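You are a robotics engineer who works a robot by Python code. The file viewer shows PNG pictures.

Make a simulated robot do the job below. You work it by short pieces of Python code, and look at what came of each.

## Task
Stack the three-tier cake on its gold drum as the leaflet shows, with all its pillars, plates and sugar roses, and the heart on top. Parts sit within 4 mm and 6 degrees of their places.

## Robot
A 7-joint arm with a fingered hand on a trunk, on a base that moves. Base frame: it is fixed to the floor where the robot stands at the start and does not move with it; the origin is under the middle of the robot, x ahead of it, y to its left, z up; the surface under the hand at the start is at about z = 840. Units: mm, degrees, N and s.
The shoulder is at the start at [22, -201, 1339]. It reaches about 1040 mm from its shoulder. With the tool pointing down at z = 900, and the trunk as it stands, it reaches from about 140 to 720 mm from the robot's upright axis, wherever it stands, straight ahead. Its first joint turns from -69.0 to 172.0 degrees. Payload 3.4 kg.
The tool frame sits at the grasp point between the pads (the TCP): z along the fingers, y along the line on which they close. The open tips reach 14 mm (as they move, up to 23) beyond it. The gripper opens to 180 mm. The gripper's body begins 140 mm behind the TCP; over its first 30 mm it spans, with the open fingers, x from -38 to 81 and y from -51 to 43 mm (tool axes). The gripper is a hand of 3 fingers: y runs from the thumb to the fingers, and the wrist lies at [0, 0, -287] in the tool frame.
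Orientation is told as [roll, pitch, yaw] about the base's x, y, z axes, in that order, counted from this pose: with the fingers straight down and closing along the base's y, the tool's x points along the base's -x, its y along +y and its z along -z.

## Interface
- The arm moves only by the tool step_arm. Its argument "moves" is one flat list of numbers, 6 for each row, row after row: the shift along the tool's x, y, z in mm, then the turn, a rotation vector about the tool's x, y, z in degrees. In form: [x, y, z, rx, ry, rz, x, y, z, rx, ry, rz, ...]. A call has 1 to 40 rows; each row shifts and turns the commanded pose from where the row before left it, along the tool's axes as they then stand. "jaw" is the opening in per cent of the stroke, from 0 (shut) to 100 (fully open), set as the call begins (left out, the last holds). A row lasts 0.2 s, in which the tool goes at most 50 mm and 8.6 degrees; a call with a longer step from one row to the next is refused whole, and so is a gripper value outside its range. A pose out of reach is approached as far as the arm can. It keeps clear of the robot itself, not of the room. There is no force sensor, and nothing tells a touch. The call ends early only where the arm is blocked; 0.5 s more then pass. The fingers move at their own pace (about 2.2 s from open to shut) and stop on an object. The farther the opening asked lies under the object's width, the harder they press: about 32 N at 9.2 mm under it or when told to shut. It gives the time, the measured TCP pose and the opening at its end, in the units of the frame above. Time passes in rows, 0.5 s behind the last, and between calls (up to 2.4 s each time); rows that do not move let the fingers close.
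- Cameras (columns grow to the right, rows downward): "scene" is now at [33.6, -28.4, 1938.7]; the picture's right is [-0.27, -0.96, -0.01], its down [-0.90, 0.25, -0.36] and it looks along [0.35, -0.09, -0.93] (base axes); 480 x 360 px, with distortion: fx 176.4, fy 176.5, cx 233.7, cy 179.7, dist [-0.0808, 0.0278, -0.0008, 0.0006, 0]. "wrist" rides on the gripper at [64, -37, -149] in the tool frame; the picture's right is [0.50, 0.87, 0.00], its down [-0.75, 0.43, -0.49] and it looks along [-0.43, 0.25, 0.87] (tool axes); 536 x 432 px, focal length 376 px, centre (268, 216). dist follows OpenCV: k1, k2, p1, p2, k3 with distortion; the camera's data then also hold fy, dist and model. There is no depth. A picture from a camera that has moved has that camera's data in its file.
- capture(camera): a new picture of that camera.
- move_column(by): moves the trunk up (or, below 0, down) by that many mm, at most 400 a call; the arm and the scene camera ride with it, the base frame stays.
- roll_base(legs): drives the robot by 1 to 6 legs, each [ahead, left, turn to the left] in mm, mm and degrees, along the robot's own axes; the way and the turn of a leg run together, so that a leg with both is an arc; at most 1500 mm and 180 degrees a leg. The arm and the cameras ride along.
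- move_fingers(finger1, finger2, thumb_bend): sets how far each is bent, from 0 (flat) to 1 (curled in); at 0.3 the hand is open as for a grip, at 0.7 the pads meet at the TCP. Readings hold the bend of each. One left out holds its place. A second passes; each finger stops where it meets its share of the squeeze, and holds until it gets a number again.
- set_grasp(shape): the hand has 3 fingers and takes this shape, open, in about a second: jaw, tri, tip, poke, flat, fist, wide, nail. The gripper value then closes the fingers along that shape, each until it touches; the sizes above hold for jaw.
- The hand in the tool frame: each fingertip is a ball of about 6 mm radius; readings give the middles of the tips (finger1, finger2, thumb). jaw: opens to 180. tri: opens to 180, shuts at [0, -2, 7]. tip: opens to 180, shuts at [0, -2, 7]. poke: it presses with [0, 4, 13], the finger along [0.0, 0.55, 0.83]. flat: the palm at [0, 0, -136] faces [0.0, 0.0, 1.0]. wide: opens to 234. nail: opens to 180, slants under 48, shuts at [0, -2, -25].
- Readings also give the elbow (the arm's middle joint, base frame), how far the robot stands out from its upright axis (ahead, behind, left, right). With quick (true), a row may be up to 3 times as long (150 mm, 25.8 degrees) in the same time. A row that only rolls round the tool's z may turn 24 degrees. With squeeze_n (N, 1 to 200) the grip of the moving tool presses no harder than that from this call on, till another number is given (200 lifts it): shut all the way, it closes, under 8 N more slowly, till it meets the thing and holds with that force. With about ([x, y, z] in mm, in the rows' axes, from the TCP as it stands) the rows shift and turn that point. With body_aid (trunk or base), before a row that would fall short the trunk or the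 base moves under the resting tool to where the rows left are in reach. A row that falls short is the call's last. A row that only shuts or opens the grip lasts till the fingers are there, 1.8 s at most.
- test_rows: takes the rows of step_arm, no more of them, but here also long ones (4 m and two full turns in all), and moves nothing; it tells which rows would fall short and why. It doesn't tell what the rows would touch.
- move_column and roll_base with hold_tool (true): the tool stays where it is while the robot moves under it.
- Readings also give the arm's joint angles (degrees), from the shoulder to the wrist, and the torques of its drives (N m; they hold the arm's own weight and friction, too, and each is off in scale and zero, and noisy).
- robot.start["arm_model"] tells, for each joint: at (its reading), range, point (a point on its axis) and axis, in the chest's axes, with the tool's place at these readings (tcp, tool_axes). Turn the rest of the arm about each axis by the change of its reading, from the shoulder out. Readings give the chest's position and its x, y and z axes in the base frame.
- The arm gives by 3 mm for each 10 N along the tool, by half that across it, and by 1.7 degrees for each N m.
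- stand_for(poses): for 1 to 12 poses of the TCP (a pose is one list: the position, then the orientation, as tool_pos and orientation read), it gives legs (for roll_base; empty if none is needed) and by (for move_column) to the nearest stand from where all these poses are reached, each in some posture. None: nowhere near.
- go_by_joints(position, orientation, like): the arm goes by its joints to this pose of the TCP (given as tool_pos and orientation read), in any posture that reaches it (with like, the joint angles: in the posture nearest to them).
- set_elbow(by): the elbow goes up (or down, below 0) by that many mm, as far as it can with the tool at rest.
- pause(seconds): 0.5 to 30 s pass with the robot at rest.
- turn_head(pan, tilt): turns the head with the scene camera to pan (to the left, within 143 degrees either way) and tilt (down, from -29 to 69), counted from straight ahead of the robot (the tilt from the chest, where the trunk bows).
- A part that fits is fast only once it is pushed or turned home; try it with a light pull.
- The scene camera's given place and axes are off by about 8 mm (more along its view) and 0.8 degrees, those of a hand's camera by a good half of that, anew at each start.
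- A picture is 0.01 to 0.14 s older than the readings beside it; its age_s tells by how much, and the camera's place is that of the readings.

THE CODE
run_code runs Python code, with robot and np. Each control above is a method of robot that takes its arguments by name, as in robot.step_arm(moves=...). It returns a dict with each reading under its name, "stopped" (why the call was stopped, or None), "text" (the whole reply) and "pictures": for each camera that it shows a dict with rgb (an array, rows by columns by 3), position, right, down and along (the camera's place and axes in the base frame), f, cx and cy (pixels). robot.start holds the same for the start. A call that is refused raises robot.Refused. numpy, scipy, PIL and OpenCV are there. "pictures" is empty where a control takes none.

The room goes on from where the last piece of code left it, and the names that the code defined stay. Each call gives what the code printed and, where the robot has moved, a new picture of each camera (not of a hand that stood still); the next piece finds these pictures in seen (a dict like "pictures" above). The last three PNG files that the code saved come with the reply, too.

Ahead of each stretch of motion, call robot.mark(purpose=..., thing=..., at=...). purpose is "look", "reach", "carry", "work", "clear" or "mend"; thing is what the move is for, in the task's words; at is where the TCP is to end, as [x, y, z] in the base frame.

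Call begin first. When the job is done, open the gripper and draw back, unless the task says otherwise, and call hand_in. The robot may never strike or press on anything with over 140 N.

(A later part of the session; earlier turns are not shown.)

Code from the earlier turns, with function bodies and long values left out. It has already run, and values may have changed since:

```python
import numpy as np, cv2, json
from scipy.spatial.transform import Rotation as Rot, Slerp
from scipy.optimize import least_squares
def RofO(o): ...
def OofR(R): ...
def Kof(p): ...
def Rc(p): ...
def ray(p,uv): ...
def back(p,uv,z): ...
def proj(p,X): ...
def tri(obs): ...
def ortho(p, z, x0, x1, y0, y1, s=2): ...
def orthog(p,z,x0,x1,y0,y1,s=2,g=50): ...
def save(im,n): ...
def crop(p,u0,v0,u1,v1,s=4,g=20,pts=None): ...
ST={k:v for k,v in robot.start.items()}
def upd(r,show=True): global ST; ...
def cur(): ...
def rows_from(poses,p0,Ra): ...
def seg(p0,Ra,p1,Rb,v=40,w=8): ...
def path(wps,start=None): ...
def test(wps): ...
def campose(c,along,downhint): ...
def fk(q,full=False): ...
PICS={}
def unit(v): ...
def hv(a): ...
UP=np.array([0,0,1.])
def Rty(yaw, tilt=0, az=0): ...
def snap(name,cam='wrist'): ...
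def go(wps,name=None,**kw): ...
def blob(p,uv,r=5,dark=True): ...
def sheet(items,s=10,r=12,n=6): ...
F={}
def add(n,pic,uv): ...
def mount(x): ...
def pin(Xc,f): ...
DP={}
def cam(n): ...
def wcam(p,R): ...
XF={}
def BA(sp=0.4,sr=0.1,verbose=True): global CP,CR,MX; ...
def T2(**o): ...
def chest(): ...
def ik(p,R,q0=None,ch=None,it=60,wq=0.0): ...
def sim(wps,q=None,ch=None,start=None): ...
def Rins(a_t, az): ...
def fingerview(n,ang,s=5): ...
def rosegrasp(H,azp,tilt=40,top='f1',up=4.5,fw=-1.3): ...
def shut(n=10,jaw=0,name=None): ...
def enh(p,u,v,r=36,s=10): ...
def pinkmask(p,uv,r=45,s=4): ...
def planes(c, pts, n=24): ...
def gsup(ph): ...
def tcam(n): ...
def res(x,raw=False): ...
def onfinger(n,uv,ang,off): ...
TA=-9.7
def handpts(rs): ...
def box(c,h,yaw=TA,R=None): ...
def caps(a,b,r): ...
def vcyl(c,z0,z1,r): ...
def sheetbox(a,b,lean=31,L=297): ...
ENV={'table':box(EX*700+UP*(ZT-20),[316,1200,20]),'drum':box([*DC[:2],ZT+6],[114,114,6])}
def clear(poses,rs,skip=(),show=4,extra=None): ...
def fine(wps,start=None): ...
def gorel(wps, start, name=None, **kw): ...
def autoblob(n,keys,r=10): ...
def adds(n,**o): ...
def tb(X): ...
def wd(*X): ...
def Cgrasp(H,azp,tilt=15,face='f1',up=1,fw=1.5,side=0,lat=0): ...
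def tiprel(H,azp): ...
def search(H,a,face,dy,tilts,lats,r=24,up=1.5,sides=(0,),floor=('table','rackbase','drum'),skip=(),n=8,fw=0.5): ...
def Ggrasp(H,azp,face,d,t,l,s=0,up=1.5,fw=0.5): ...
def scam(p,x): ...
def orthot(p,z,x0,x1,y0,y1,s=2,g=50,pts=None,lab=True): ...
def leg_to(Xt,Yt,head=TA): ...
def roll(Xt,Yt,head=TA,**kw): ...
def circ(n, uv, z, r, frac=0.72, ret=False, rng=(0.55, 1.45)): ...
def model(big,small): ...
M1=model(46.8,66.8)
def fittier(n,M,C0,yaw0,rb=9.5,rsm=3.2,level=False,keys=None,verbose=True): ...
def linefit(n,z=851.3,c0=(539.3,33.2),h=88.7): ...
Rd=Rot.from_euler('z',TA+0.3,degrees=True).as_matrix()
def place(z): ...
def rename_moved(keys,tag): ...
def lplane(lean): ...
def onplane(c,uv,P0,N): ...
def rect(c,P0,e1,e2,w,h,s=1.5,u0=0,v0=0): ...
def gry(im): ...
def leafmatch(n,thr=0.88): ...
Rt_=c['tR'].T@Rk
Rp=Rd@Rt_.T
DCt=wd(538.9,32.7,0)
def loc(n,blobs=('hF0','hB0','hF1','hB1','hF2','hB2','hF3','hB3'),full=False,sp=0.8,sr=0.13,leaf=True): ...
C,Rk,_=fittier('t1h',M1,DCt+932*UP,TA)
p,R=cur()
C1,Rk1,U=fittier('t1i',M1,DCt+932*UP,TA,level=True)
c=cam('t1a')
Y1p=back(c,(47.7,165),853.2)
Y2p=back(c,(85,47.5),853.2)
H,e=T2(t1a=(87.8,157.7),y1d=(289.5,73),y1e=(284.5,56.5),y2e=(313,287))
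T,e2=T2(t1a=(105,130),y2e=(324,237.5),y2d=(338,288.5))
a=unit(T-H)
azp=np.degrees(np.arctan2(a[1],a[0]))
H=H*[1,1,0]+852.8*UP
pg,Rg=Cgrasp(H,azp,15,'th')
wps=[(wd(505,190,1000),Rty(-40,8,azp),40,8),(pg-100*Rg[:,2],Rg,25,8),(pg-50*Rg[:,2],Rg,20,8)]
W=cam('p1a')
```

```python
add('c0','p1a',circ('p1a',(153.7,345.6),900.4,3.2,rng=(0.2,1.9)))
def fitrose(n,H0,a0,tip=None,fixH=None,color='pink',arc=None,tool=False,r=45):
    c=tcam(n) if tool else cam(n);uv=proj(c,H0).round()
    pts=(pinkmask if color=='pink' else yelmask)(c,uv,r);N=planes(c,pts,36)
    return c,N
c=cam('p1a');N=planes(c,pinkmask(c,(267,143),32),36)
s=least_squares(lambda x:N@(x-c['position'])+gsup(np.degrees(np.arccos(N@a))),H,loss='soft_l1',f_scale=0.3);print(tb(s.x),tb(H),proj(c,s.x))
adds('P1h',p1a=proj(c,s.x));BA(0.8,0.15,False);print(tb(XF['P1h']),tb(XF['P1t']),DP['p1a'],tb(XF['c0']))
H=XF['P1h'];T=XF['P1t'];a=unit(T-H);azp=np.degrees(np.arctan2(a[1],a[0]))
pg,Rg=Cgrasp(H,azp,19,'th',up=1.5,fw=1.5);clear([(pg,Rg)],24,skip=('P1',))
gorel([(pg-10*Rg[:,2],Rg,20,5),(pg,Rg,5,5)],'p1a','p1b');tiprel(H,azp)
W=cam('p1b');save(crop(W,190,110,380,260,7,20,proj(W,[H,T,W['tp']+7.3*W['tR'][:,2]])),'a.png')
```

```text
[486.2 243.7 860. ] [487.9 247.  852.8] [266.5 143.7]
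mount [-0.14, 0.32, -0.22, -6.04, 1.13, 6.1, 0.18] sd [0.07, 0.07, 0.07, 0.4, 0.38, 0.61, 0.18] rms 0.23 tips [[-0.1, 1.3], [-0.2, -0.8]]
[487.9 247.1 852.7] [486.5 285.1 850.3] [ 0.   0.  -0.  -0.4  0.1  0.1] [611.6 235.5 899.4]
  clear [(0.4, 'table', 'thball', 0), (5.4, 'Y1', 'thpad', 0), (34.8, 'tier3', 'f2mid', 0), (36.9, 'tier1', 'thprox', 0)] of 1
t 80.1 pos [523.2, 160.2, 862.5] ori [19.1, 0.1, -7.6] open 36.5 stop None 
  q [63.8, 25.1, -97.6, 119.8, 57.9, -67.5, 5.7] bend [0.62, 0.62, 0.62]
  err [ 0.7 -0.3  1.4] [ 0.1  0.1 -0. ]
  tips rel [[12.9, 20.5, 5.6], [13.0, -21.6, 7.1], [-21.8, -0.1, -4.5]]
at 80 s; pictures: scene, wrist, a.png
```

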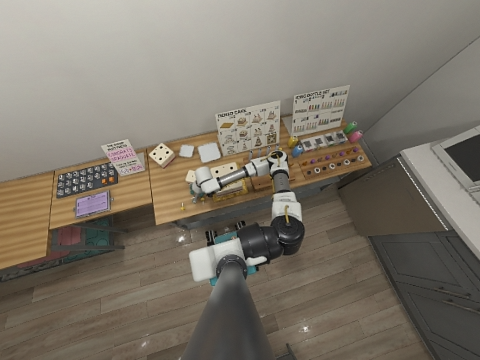

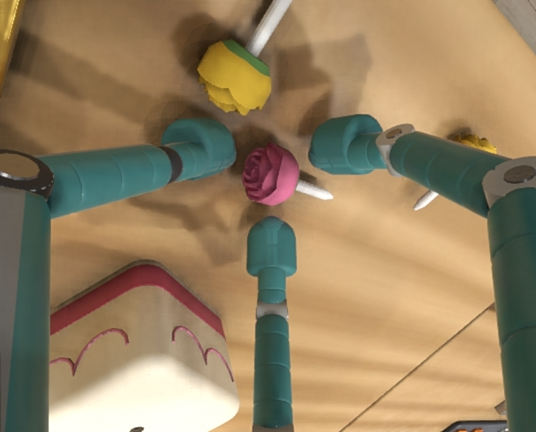

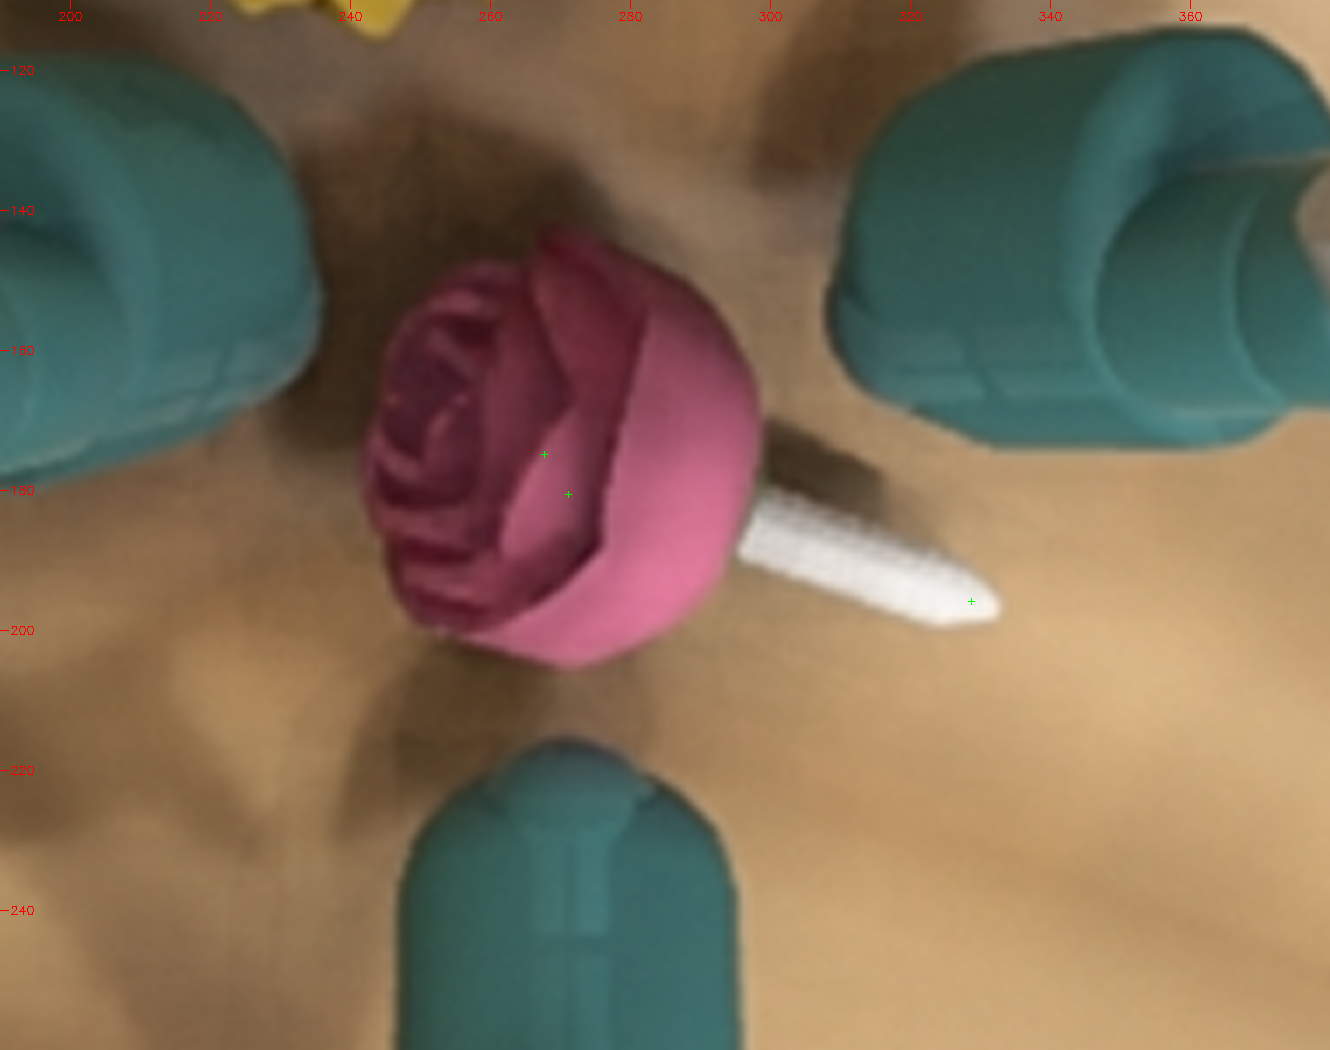

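```python
adds('P1h',p1b=(270,174.8));adds('P1t',p1b=(332.6,196.8))
shut(6,name='p1c');tiprel(H,azp)
BA(0.8,0.15,False);print(tb(XF['P1h']),tb(XF['P1t']),DP['p1b'],np.linalg.norm(XF['P1h']-XF['P1t']))
save(np.vstack([crop(PICS['p1b'],225,135,350,215,10,10),crop(PICS['p1c'],225,135,350,215,10,10)]),'a.png')
```

```text
t 81.4 pos [523.4, 160.6, 862.0] ori [19.1, 0.1, -7.6] open 23.1 stop None 
  q [63.8, 25.1, -97.7, 119.7, 57.9, -67.5, 5.7] bend [0.66, 0.66, 0.65]
  tips [[12.4, 8.2, 6.9], [-13.6, 8.7, 6.9], [0.0, -16.2, 7.3]]
  tips rel [[9.4, 11.5, 5.4], [9.8, -14.5, 5.6], [-13.6, -0.9, -2.9]]
mount [-0.14, 0.32, -0.23, -6.09, 1.07, 6.08, 0.17] sd [0.07, 0.07, 0.07, 0.39, 0.37, 0.61, 0.18] rms 0.23 tips [[-0.0, 1.3], [-0.1, -0.8]]
[487.8 247.2 852.9] [486.2 285.7 851.4] [-0.  -0.  -0.   0.4 -0.6 -0.2] 38.59474451142828
at 81 s; pictures: scene, wrist, a.png
```

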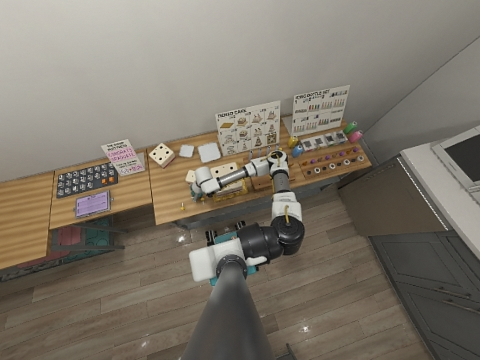

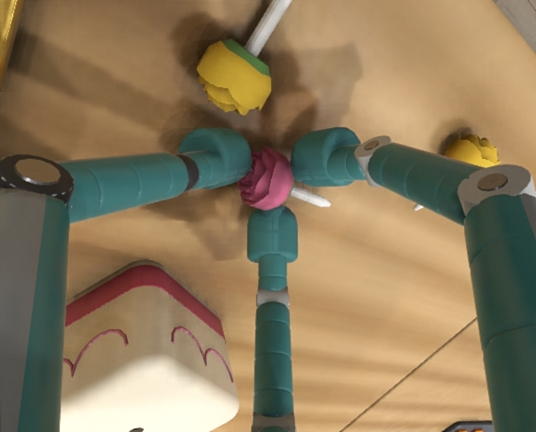

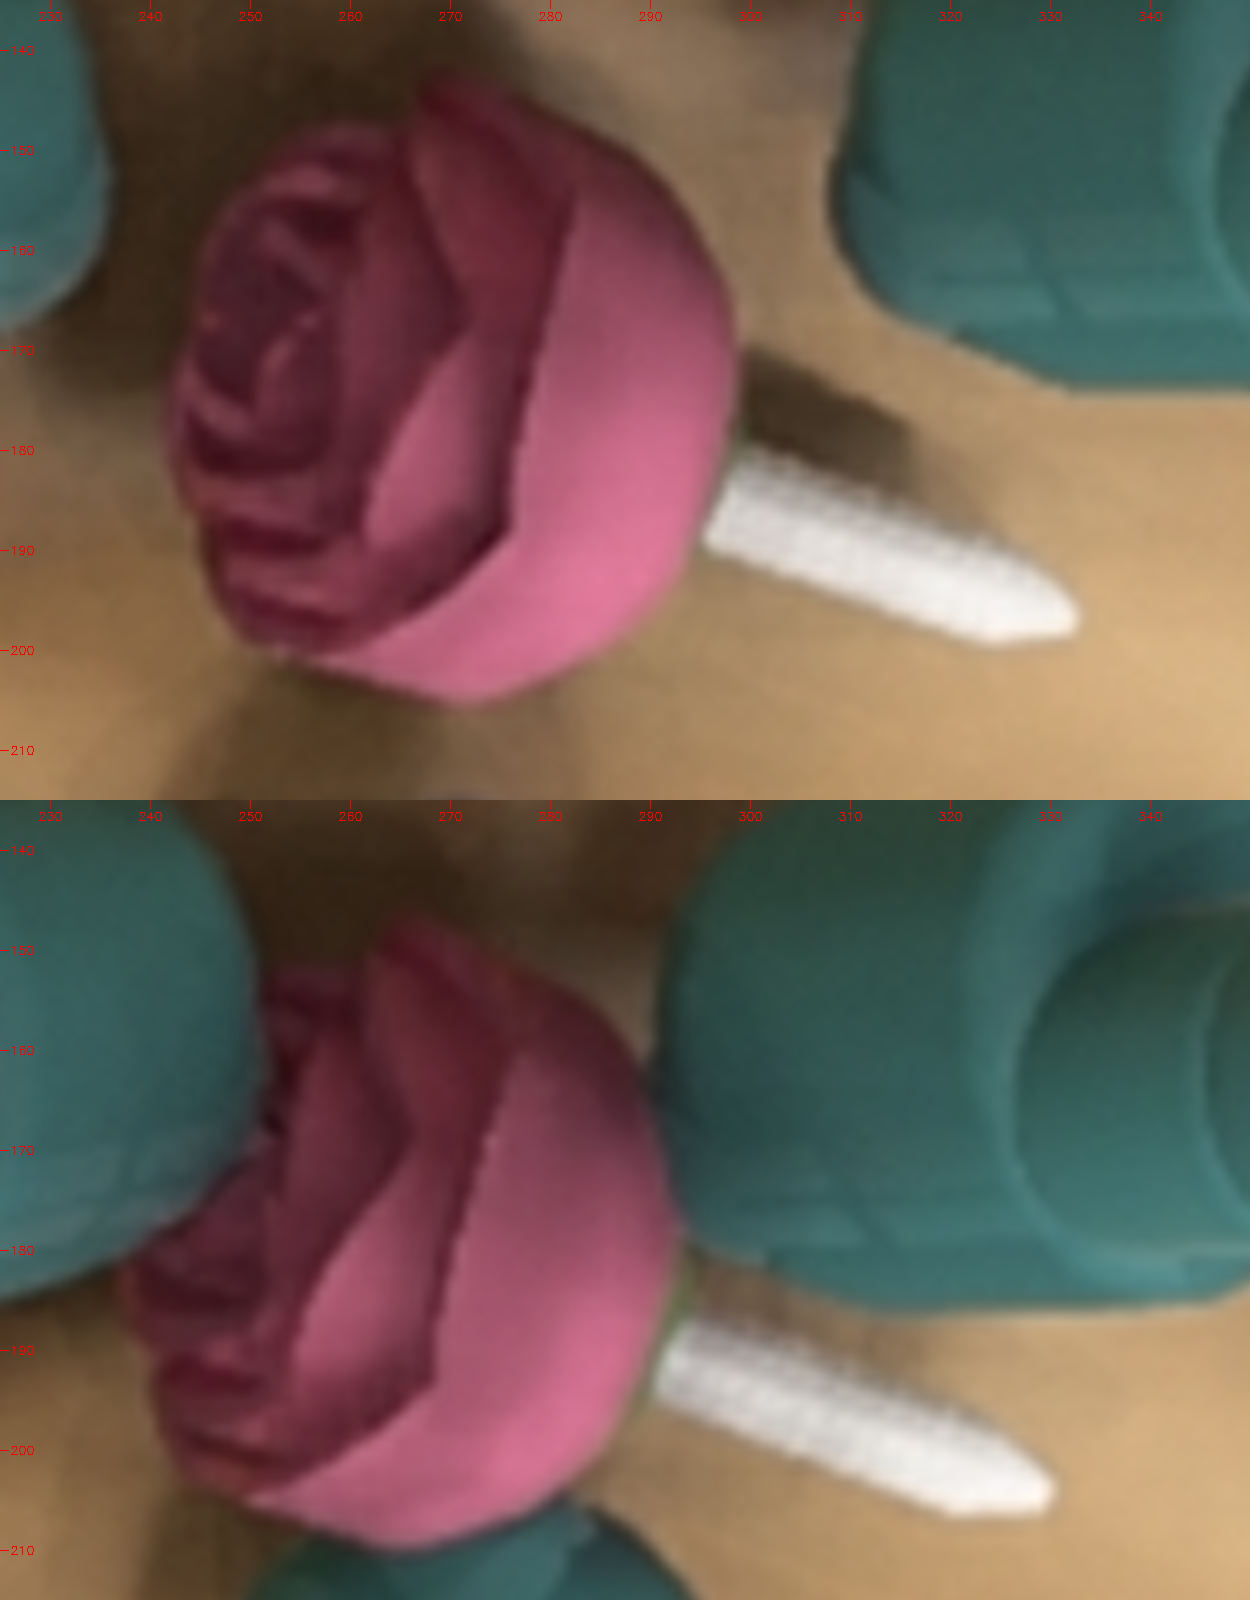

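```python
PL=38.5
def tiponray(c,uv,Hc,L=PL,far=True):
    v=ray(c,uv)[0];o=Hc-c['position'];b=o@v;d=np.sqrt(max(L*L-(o@o-b*b),0));return c['position']+v*(b+d if far else b-d)
def inhand(pre,post,Hw,Tw,feats,tip_pre,tip_post,zw=0.5):
    # pose change of the rose between two pictures taken from (nearly) the same hand pose
    c0=cam(pre);ct=tcam(post);H0=c0['tR'].T@(Hw-c0['tp']);up=c0['tR'].T@UP
    H0=ct['position']+ray(ct,proj(c0,Hw))[0]*np.linalg.norm(H0-ct['position']);T0=tiponray(ct,tip_pre,H0)
    X=[];U=[]
    for u0,u1,dep in feats:
        v=ray(ct,u0)[0];o=H0-ct['position'];b=o@v;X.append(ct['position']+v*(b-dep*np.sqrt(max(12.8**2-(o@o-b*b),0))));U.append(u1)
    X=np.array(X);U=np.array(U)
    def f(x):
        R=Rot.from_rotvec(x[3:]).as_matrix();return np.r_[((proj(ct,H0+x[:3]+(X-H0)@R.T)-U)/0.7).ravel(),(proj(ct,H0+x[:3]+R@(T0-H0))-tip_post)/0.25,(x[:3]@up)/zw]
    s=least_squares(f,np.zeros(6),loss='soft_l1');R=Rot.from_rotvec(s.x[3:]).as_matrix();H1=H0+s.x[:3];T1=H1+R@(T0-H0);a=unit(T1-H1)
    print('before',H0,T0,'(triangulated',c0['tR'].T@(Tw-c0['tp']),') after',H1,T1,'turn',np.degrees(s.x[3:]),'angle to z %.1f'%np.degrees(np.arccos(a[2])),'res',s.fun.std().round(2))
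    return H1,T1,a
fe=[((269,142.3),(265.5,146.3),0),((271.5,205.7),(265,210),0),((276,189),(268.3,193.5),1),((262,189.8),(254.5,192.7),1),((271.7,168.3),(265.8,169.5),1),((282.5,154.5),(277,160),1),((256.5,200.7),(249.5,204.8),1),((241.8,177.5),(237,183),0)]
Hh,Th,ah=inhand('p1b','p1c',XF['P1h'],XF['P1t'],fe,(332.6,196.8),(330.3,204.2))
print(np.linalg.norm(PICS['p1c']['tips']-Hh,axis=1))
HOLE={k:C1+Rk1@[*m,0] for k,m in M1.items()}
for k in HOLE: XF['A'+k]=HOLE[k]
p,R=cur()
for bz in(15,25,35):
    Ri=Rins(ah,bz);pi_=HOLE['L']+20*UP-Ri@Th;Rm=Slerp([0,1],Rot.from_matrix([R,Ri]))
    wps=[(p-40*R[:,2]+[0,0,10],R,20,8),(wd(505,200,1005),Rm(0.35).as_matrix(),30,8),(pi_+25*UP,Ri,30,8),(pi_,Ri,12,8)]
    print(bz);clear(fine(wps)[5:],17,skip=('P1',));clear([(pi_-32*UP,Ri)],17,skip=('P1',));sim(wps);print(proj(wcam(pi_,Ri),list(HOLE.values())).round())
```

```text
before [ 1.3 -1.4  9.4] [ 1.6 34.5 23.2] (triangulated [ 1.6 34.5 23.4] ) after [-1.4 -2.3  8.9] [-1.2 34.5 20.1] turn [-4.3  1.   0.6] angle to z 73.2 res 1.38
[17.5 16.6 14. ]
15
  clear [(29.2, 'Y1', 'thpad', 0), (34.3, 'tier1', 'thprox', 0), (44.5, 'table', 'thball', 0), (44.7, 'tier3', 'f2pad', 0)] of 52
  clear [(4.1, 'tier1', 'f1pad', 0), (84.7, 'drum', 'f1pad', 0), (96.1, 'table', 'f1pad', 0), (113.3, 'Y1', 'f2mid', 0)] of 1
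  sim [521.7 147.6 909.8] [ 68.  29. -95. 125.  63. -70.   6.] err 0.0 elbow [ 402.4 -297.  1199.7]
  sim [ 531.5  112.1 1005. ] [  84.   22. -105.  140.   49.  -91.   -5.] err 0.0 elbow [ 449.7 -262.2 1287.9]
  sim [ 538.6    3.2 1016.4] [  60.   54. -127.  136.  -50.  -73.  -72.] err 0.4 elbow [ 260.8 -412.8 1195.7]
  sim [538.6   3.2 991.4] [  58.   52. -127.  133.  -52.  -72.  -69.] err 0.1 elbow [ 261.9 -408.  1186.2]
[[411. 291.]
 [731. 175.]
 [565. -28.]
 [373. 126.]
 [554. 308.]
 [723.  -3.]
 [440.  37.]
 [359. 215.]]
25
  clear [(29.2, 'Y1', 'thpad', 0), (34.3, 'tier1', 'thprox', 0), (44.5, 'table', 'thball', 0), (44.7, 'tier3', 'f2pad', 0)] of 54
  clear [(4.1, 'tier1', 'f1pad', 0), (84.7, 'drum', 'f1pad', 0), (96.1, 'table', 'f1pad', 0), (119.2, 'Y1', 'f2mid', 0)] of 1
  sim [521.7 147.6 909.8] [ 68.  29. -95. 125.  63. -70.   6.] err 0.0 elbow [ 402.4 -297.  1199.7]
  sim [ 531.5  112.1 1005. ] [  83.   24. -106.  142.   44.  -88.   -8.] err 0.0 elbow [ 440.6 -277.2 1281.6]
  sim [ 539.4    1.8 1016.4] [   1.   59.  -59.  135.  -45.  -34. -100.] err 3.1 elbow [  76.2 -401.8 1116.1]
  sim [539.4   1.8 991.4] [ -1.  57. -57. 131. -49. -31. -97.] err 0.0 elbow [  67.5 -393.3 1106. ]
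[[396. 303.]
 [724. 262.]
 [613. -13.]
 [386. 122.]
 [523. 352.]
 [773.  58.]
 [468.  36.]
 [359. 215.]]
35
  clear [(29.2, 'Y1', 'thpad', 0), (34.3, 'tier1', 'thprox', 0), (44.5, 'table', 'thball', 0), (44.7, 'tier3', 'f2pad', 0)] of 56
  clear [(4.1, 'tier1', 'f1pad', 0), (84.7, 'drum', 'f1pad', 0), (96.1, 'table', 'f1pad', 0), (109.4, 'block', 'wrist', 0)] of 1
  sim [521.7 147.6 909.8] [ 68.  29. -95. 125.  63. -70.   6.] err 0.0 elbow [ 402.4 -297.  1199.7]
  sim [ 531.5  112.1 1005. ] [  81.   27. -107.  143.   39.  -85.  -11.] err 0.0 elbow [ 429.4 -293.5 1274.4]
  sim [ 540.4    0.5 1016.4] [  8.  66. -60. 131. -49. -19. -89.] err 22.1 elbow [  90.5 -429.6 1159.9]
  sim [540.4   0.5 991.4] [  3.  63. -56. 127. -55. -15. -86.] err 0.0 elbow [  80.2 -418.7 1141.6]
[[381. 311.]
 [693. 348.]
 [660.  18.]
 [399. 122.]
 [487. 386.]
 [805. 143.]
 [497.  41.]
 [359. 215.]]
at 81 s; pictures: none, as the robot has not moved
```

```python
Ri=Rins(ah,15);pi_=HOLE['L']+20*UP-Ri@Th;Rm=Slerp([0,1],Rot.from_matrix([R,Ri]))
wps=[(p-40*R[:,2]+[0,0,10],R,20,8),(wd(505,200,1000),Rm(0.35).as_matrix(),30,8),(pi_+20*UP,Ri,30,8),(pi_,Ri,10,8)]
t=robot.test_rows(moves=rows_from(path(wps),*cur()));print(t['text'])
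if 'every row' in t['text']:
    robot.mark(purpose='carry',thing='pink sugar rose to the bottom tier',at=(pi_-31*UP).round().tolist())
    go(wps,'p1d');print(ST['fingertips'],ST['elbow'])
    W=cam('p1d');save(crop(W,0,0,536,432,3,20,proj(W,list(HOLE.values())+[W['tp']+W['tR']@Th])),'a.png')
```

```text
every row is in reach
fingertips at the last pose, as now bent (base frame): [[546.0, -6.0, 981.0], [539.0, 19.0, 981.0], [550.0, 7.0, 1005.0]]
t 86.4 pos [537.8, 3.9, 991.2] ori [-73.3, 0.0, 104.8] open 21.5 stop None 
  q [53.5, 51.9, -122.5, 132.4, -51.7, -71.9, -72.8] bend [0.66, 0.66, 0.65]
  err [-0.8  0.7 -0.2] [-0.2 -0.2 -0.1]
[[12.6, 7.9, 6.8], [-14.9, 6.8, 6.6], [-0.3, -18.1, 7.0]] [251.0, -407.2, 1169.0]
at 86 s; pictures: scene, wrist, a.png
```

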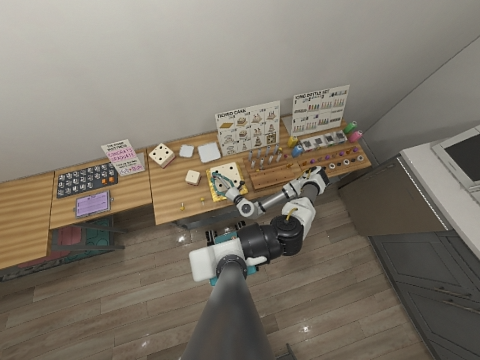

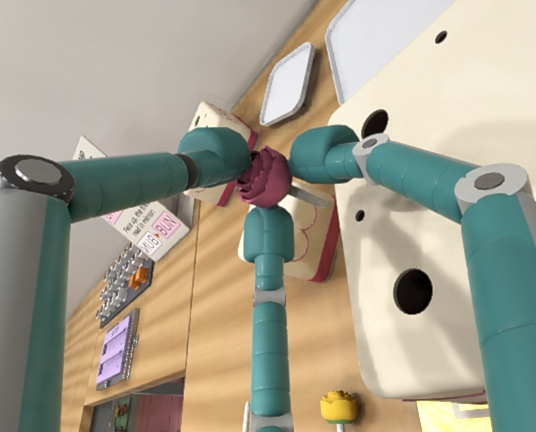

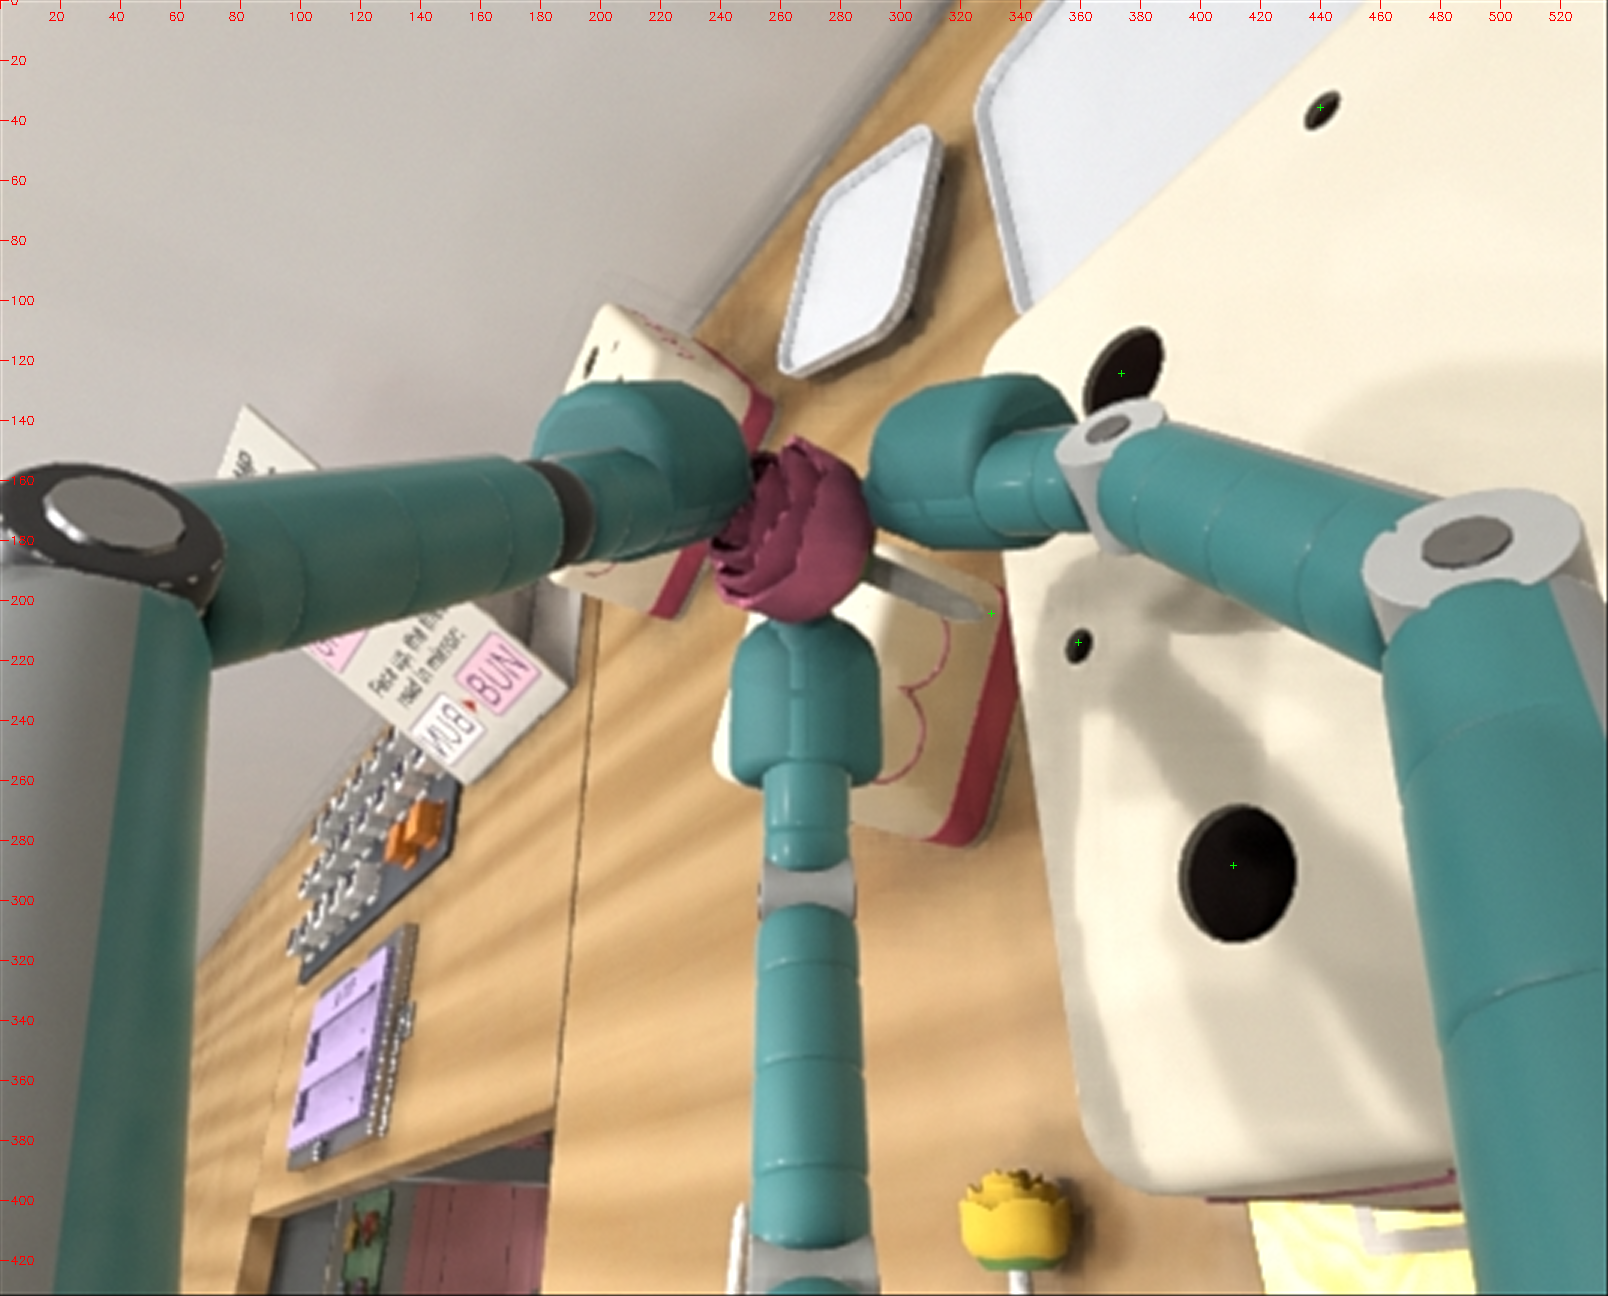

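```python
def locholes(n,keys,sp=0.8,sr=0.13,leaf=False,blobs=()):
    DP.pop(n,None);c=cam(n)
    for k in keys:
        X=XF[k];uv=proj(c,X);big=len(k)==3;r=9.5 if big else 3.2
        if (X-c['position'])@c['along']<40 or not(8<uv[0]<528 and 8<uv[1]<424): continue
        try: o=circ(n,uv,X[2],r,frac=0.8,ret=True,rng=(0.4,1.5) if big else (0.1,2.0))
        except Exception: continue
        if o[2]>=24 and o[3]<0.4 and abs(o[1]-r)<0.8: add(k,n,o[0])
    loc(n,blobs=blobs,sp=sp,sr=sr,leaf=leaf)
AK=['A'+k for k in M1]
locholes('p1d',AK)
save(np.vstack([crop(PICS['p1c'],225,135,375,225,9,10),crop(PICS['p1d'],225,135,375,225,9,10)]),'a.png')
```

```text
p1d 3 marks ['AFL', 'AB', 'AL'] rms 0.09 [-0.0, -0.01, 0.02, 0.9, -0.14, 0.0]
at 86 s; pictures: a.png
```

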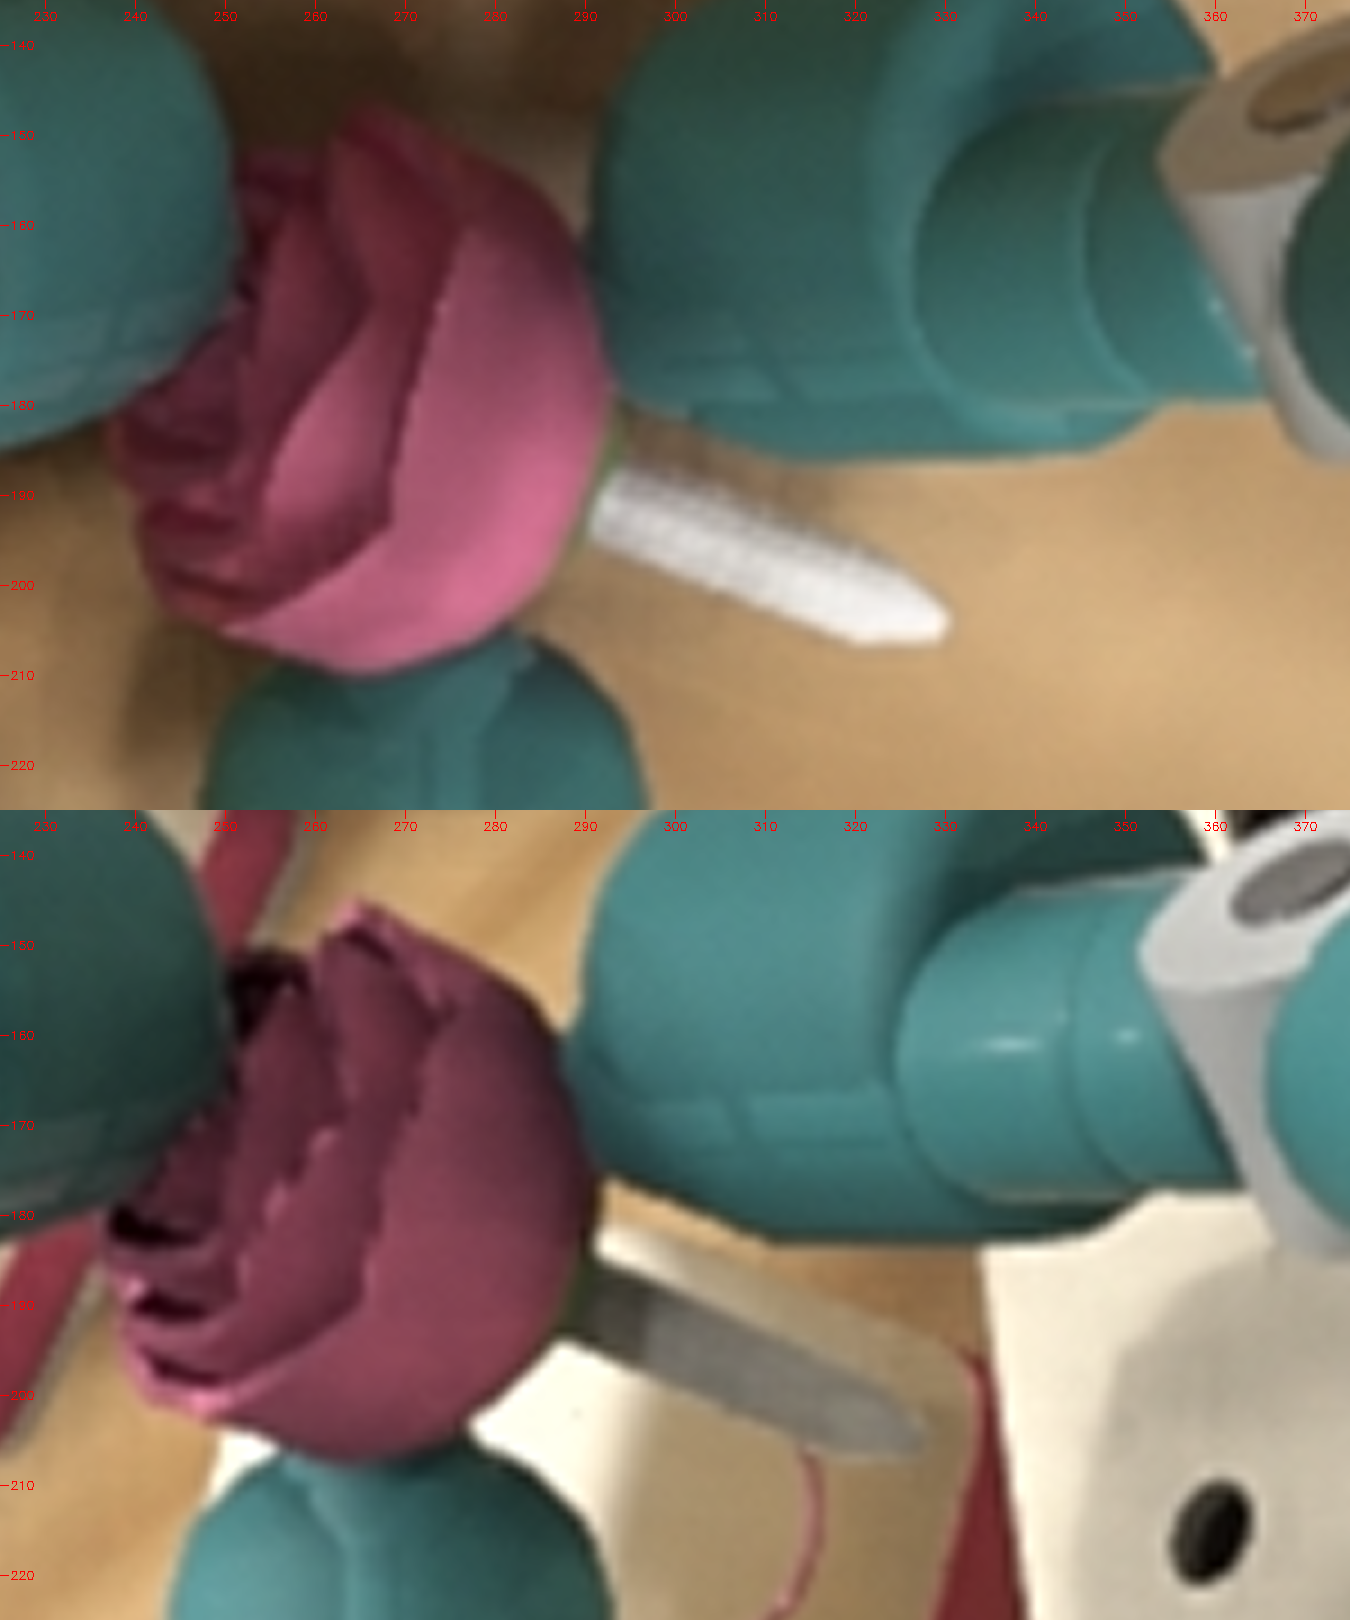

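```python
def reset_inhand(n,dhead,tipuv):
    global Hh,Th,ah
    ct=tcam(n);Hh=ct['position']+ray(ct,proj(ct,Hh)+dhead)[0]*np.linalg.norm(Hh-ct['position']);Th=tiponray(ct,tipuv,Hh);ah=unit(Th-Hh);print('head',Hh,'tip',Th,'angle %.1f'%np.degrees(np.arccos(ah[2])))
def alignR(R,a):
    v=R@a;k=np.cross(v,-UP);return Rot.from_rotvec(unit(k)*np.arcsin(np.linalg.norm(k))).as_matrix()@R if np.linalg.norm(k)>1e-6 else R
def tipstate(n,hole):
    c=cam(n);d=c['tp']+c['tR']@Th-hole;v=unit((hole-c['position'])*[1,1,0]);print('tip rel hole: along view %.2f across %.2f up %.2f'%(d@v,d@np.cross(UP,v),d[2]),'axis',(c['tR']@ah).round(3).tolist());return c
reset_inhand('p1d',np.array([-1.8,-1.8]),(328.2,204.5));hole=HOLE['L']
c=tipstate('p1d',hole);Rw=alignR(c['tR'],ah)
gorel([(hole+2.5*UP-Rw@Th,Rw,7,3)],'p1d','p1e');locholes('p1e',AK);c=tipstate('p1e',hole)
Tw=c['tp']+c['tR']@Th
save(crop(c,225,135,375,245,10,10,proj(c,[hole,Tw,Tw*[1,1,0]+hole[2]*UP])),'a.png')
```

```text
head [-1.2 -3.4  9.2] tip [-1.8 33.6 19.8] angle 74.0
tip rel hole: along view 0.66 across 0.66 up 20.78 axis [-0.016, 0.012, -1.0]
t 87.6 pos [538.4, 2.2, 971.5] ori [-73.9, 0.7, 104.9] open 21.9 stop None 
  q [51.8, 51.1, -122.7, 129.0, -54.3, -71.6, -71.1] bend [0.66, 0.66, 0.65]
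  err [ 0.4 -1.1 -1.3] [0.2 0.1 0.1]
p1e 4 marks ['AFL', 'AB', 'AL', 'ABL'] rms 0.11 [-0.01, 0.01, -0.01, -0.18, 1.26, 0.74]
tip rel hole: along view 0.26 across 0.15 up 1.90 axis [-0.003, 0.003, -1.0]
at 88 s; pictures: scene, wrist, a.png
```

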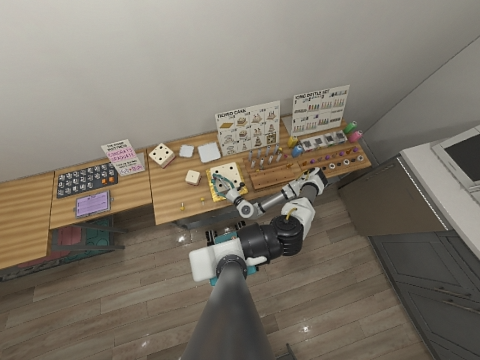

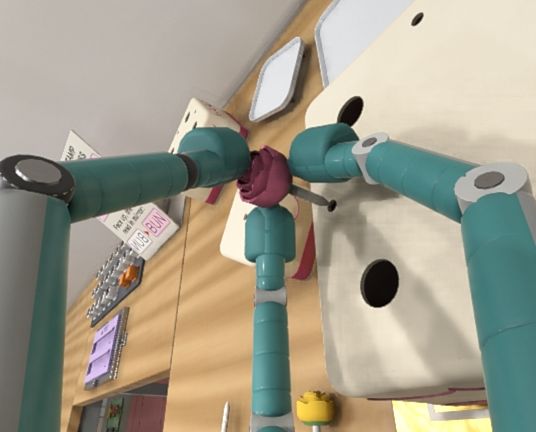

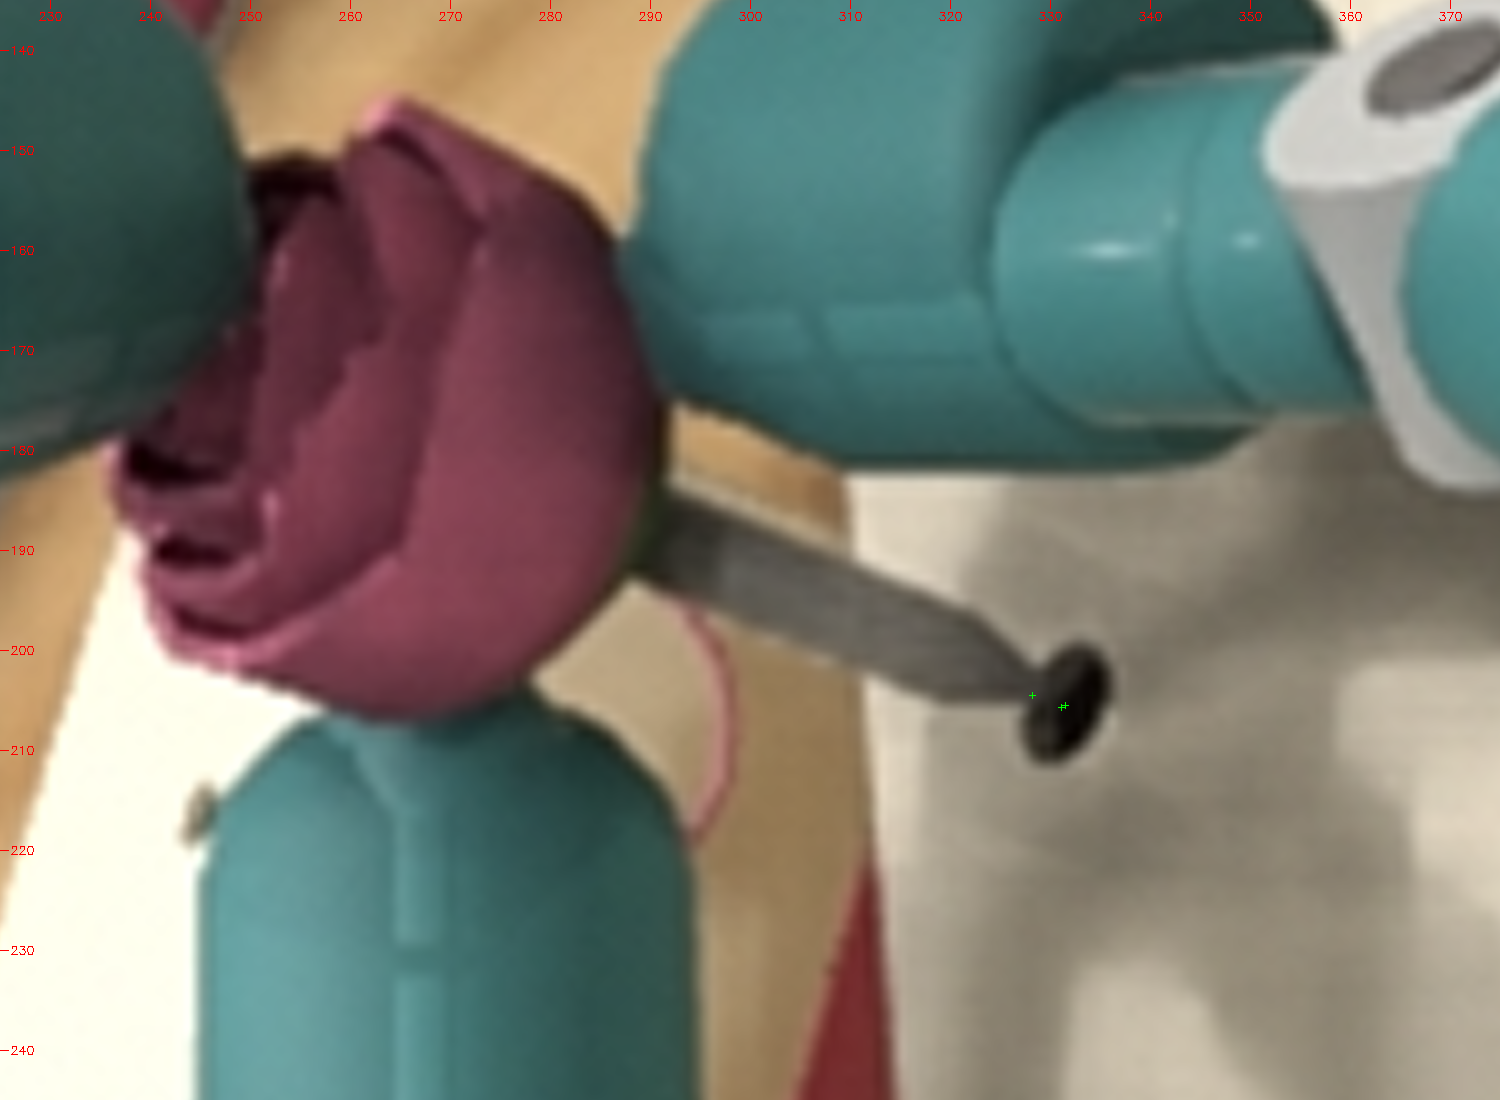

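```python
gorel([(hole-3*UP-c['tR']@Th,c['tR'],2.5,3)],'p1e','p1f');locholes('p1f',['AFL','AB','ABL']);c=tipstate('p1f',hole);print(ST['fingertips'])
Tw=c['tp']+c['tR']@Th
save(crop(c,225,135,375,245,10,10,proj(c,[hole,Tw])),'a.png')
```

```text
t 88.3 pos [538.0, 2.8, 966.7] ori [-73.9, 0.8, 105.0] open 21.9 stop None 
  q [51.4, 50.9, -122.6, 128.1, -54.7, -71.4, -70.5] bend [0.66, 0.66, 0.65]
  err [-0.1 -0.4 -0.6] [-0.1 -0.   0.1]
p1f 3 marks ['AFL', 'AB', 'ABL'] rms 0.09 [0.01, 0.02, -0.03, 0.57, -0.0, 0.45]
tip rel hole: along view 0.11 across -0.62 up -3.20 axis [-0.003, 0.002, -1.0]
[[12.6, 7.9, 6.8], [-14.1, 8.1, 6.8], [-0.3, -18.1, 7.0]]
at 88 s; pictures: scene, wrist, a.png
```

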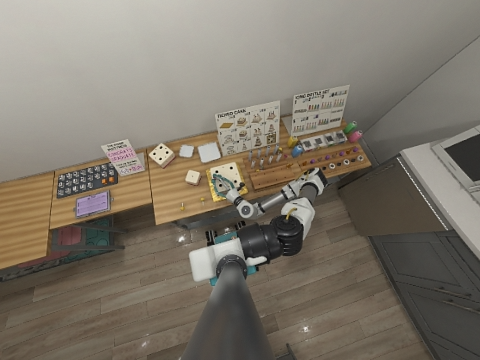

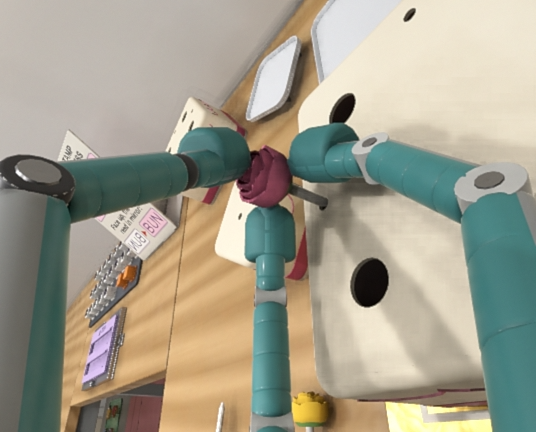

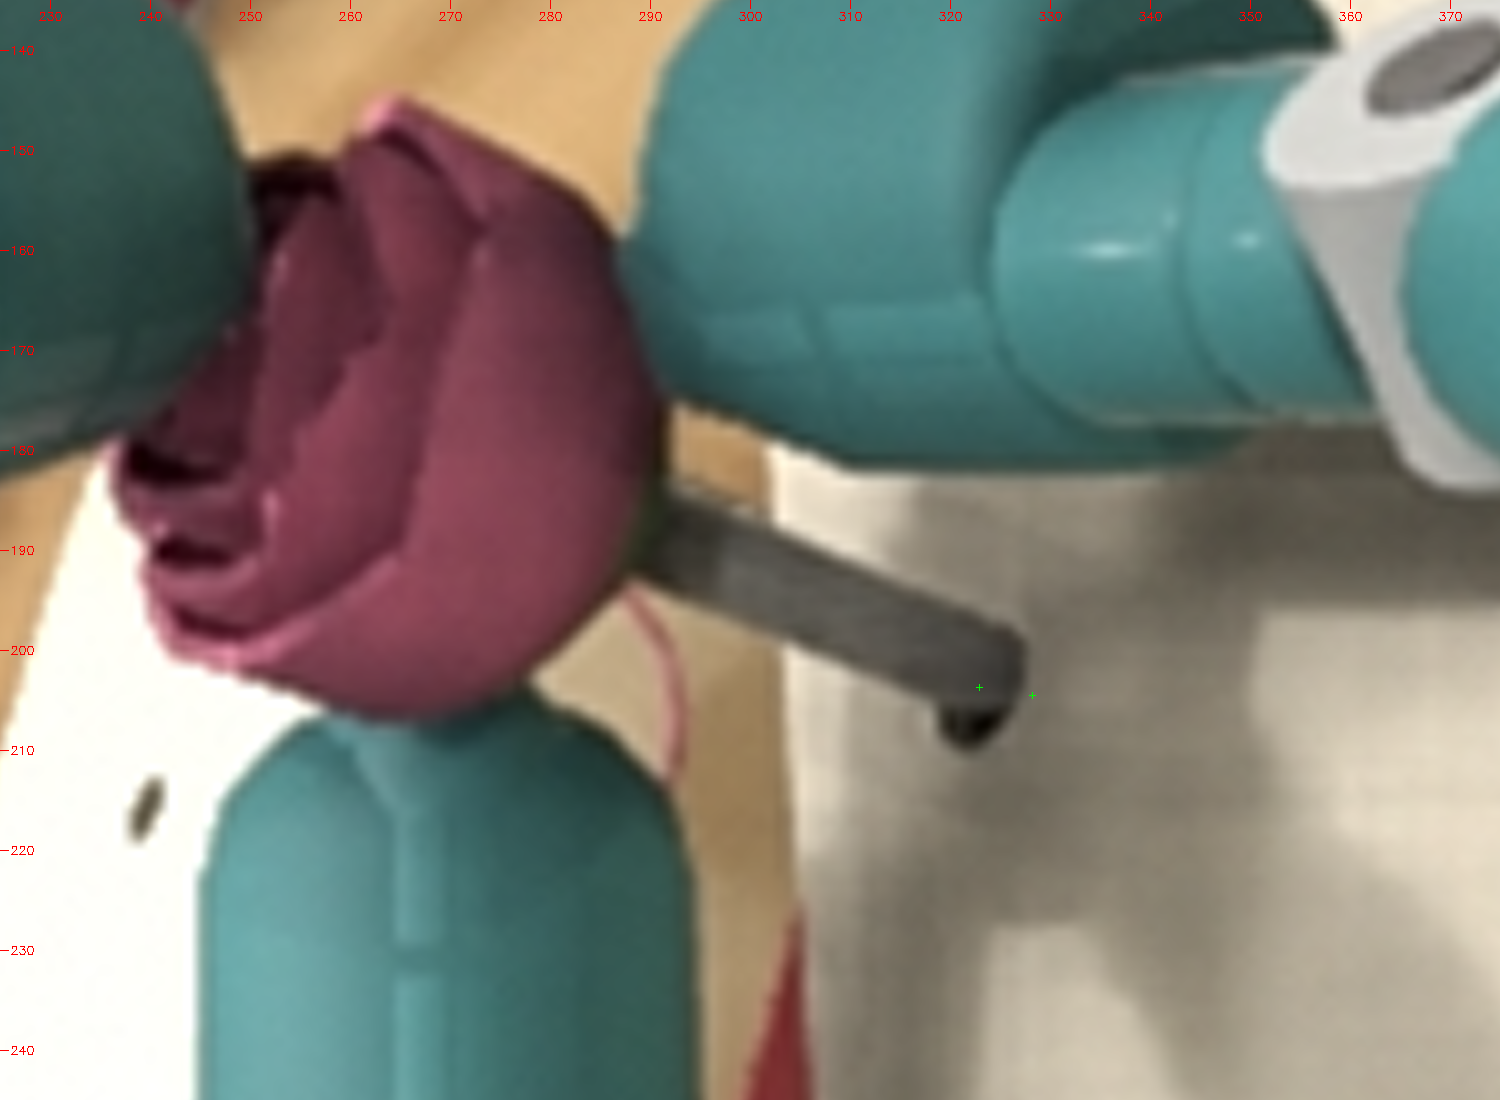

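```python
pz=hole-11.5*UP-c['tR']@Th;clear([(pz,c['tR'])],23,skip=('P1',))
gorel([(pz,c['tR'],4,3)],'p1f','p1g');print(ST['fingertips'])
robot.mark(purpose='clear',thing='pink sugar rose',at=(pz+[0,0,30]).round().tolist())
upd(robot.step_arm(moves=[0]*6,jaw=15));snap('p1h')
save(np.vstack([crop(PICS['p1g'],215,130,375,235,7,10),crop(PICS['p1h'],215,130,375,235,7,10)]),'a.png')
```

```text
clear [(0.5, 'tier1', 'f2pad', 0), (81.1, 'drum', 'f2pad', 0), (92.5, 'table', 'f2pad', 0), (107.7, 'Y1', 'f2mid', 0)] of 1
t 89.4 pos [539.1, 4.7, 959.0] ori [-73.9, 0.7, 104.9] open 21.9 stop None 
  q [50.8, 50.3, -122.5, 126.8, -55.3, -71.3, -69.7] bend [0.66, 0.66, 0.65]
  err [1.  1.5 0.2] [ 0.1  0.  -0.1]
[[12.6, 7.9, 6.8], [-14.1, 8.1, 6.8], [-0.3, -18.1, 7.0]]
t 90.7 pos [537.3, 3.4, 957.7] ori [-74.0, 0.9, 104.9] open 34.9 stop None 
  q [50.7, 50.4, -122.6, 126.8, -55.4, -71.3, -69.7] bend [0.63, 0.62, 0.62]
at 91 s; pictures: scene, wrist, a.png
```

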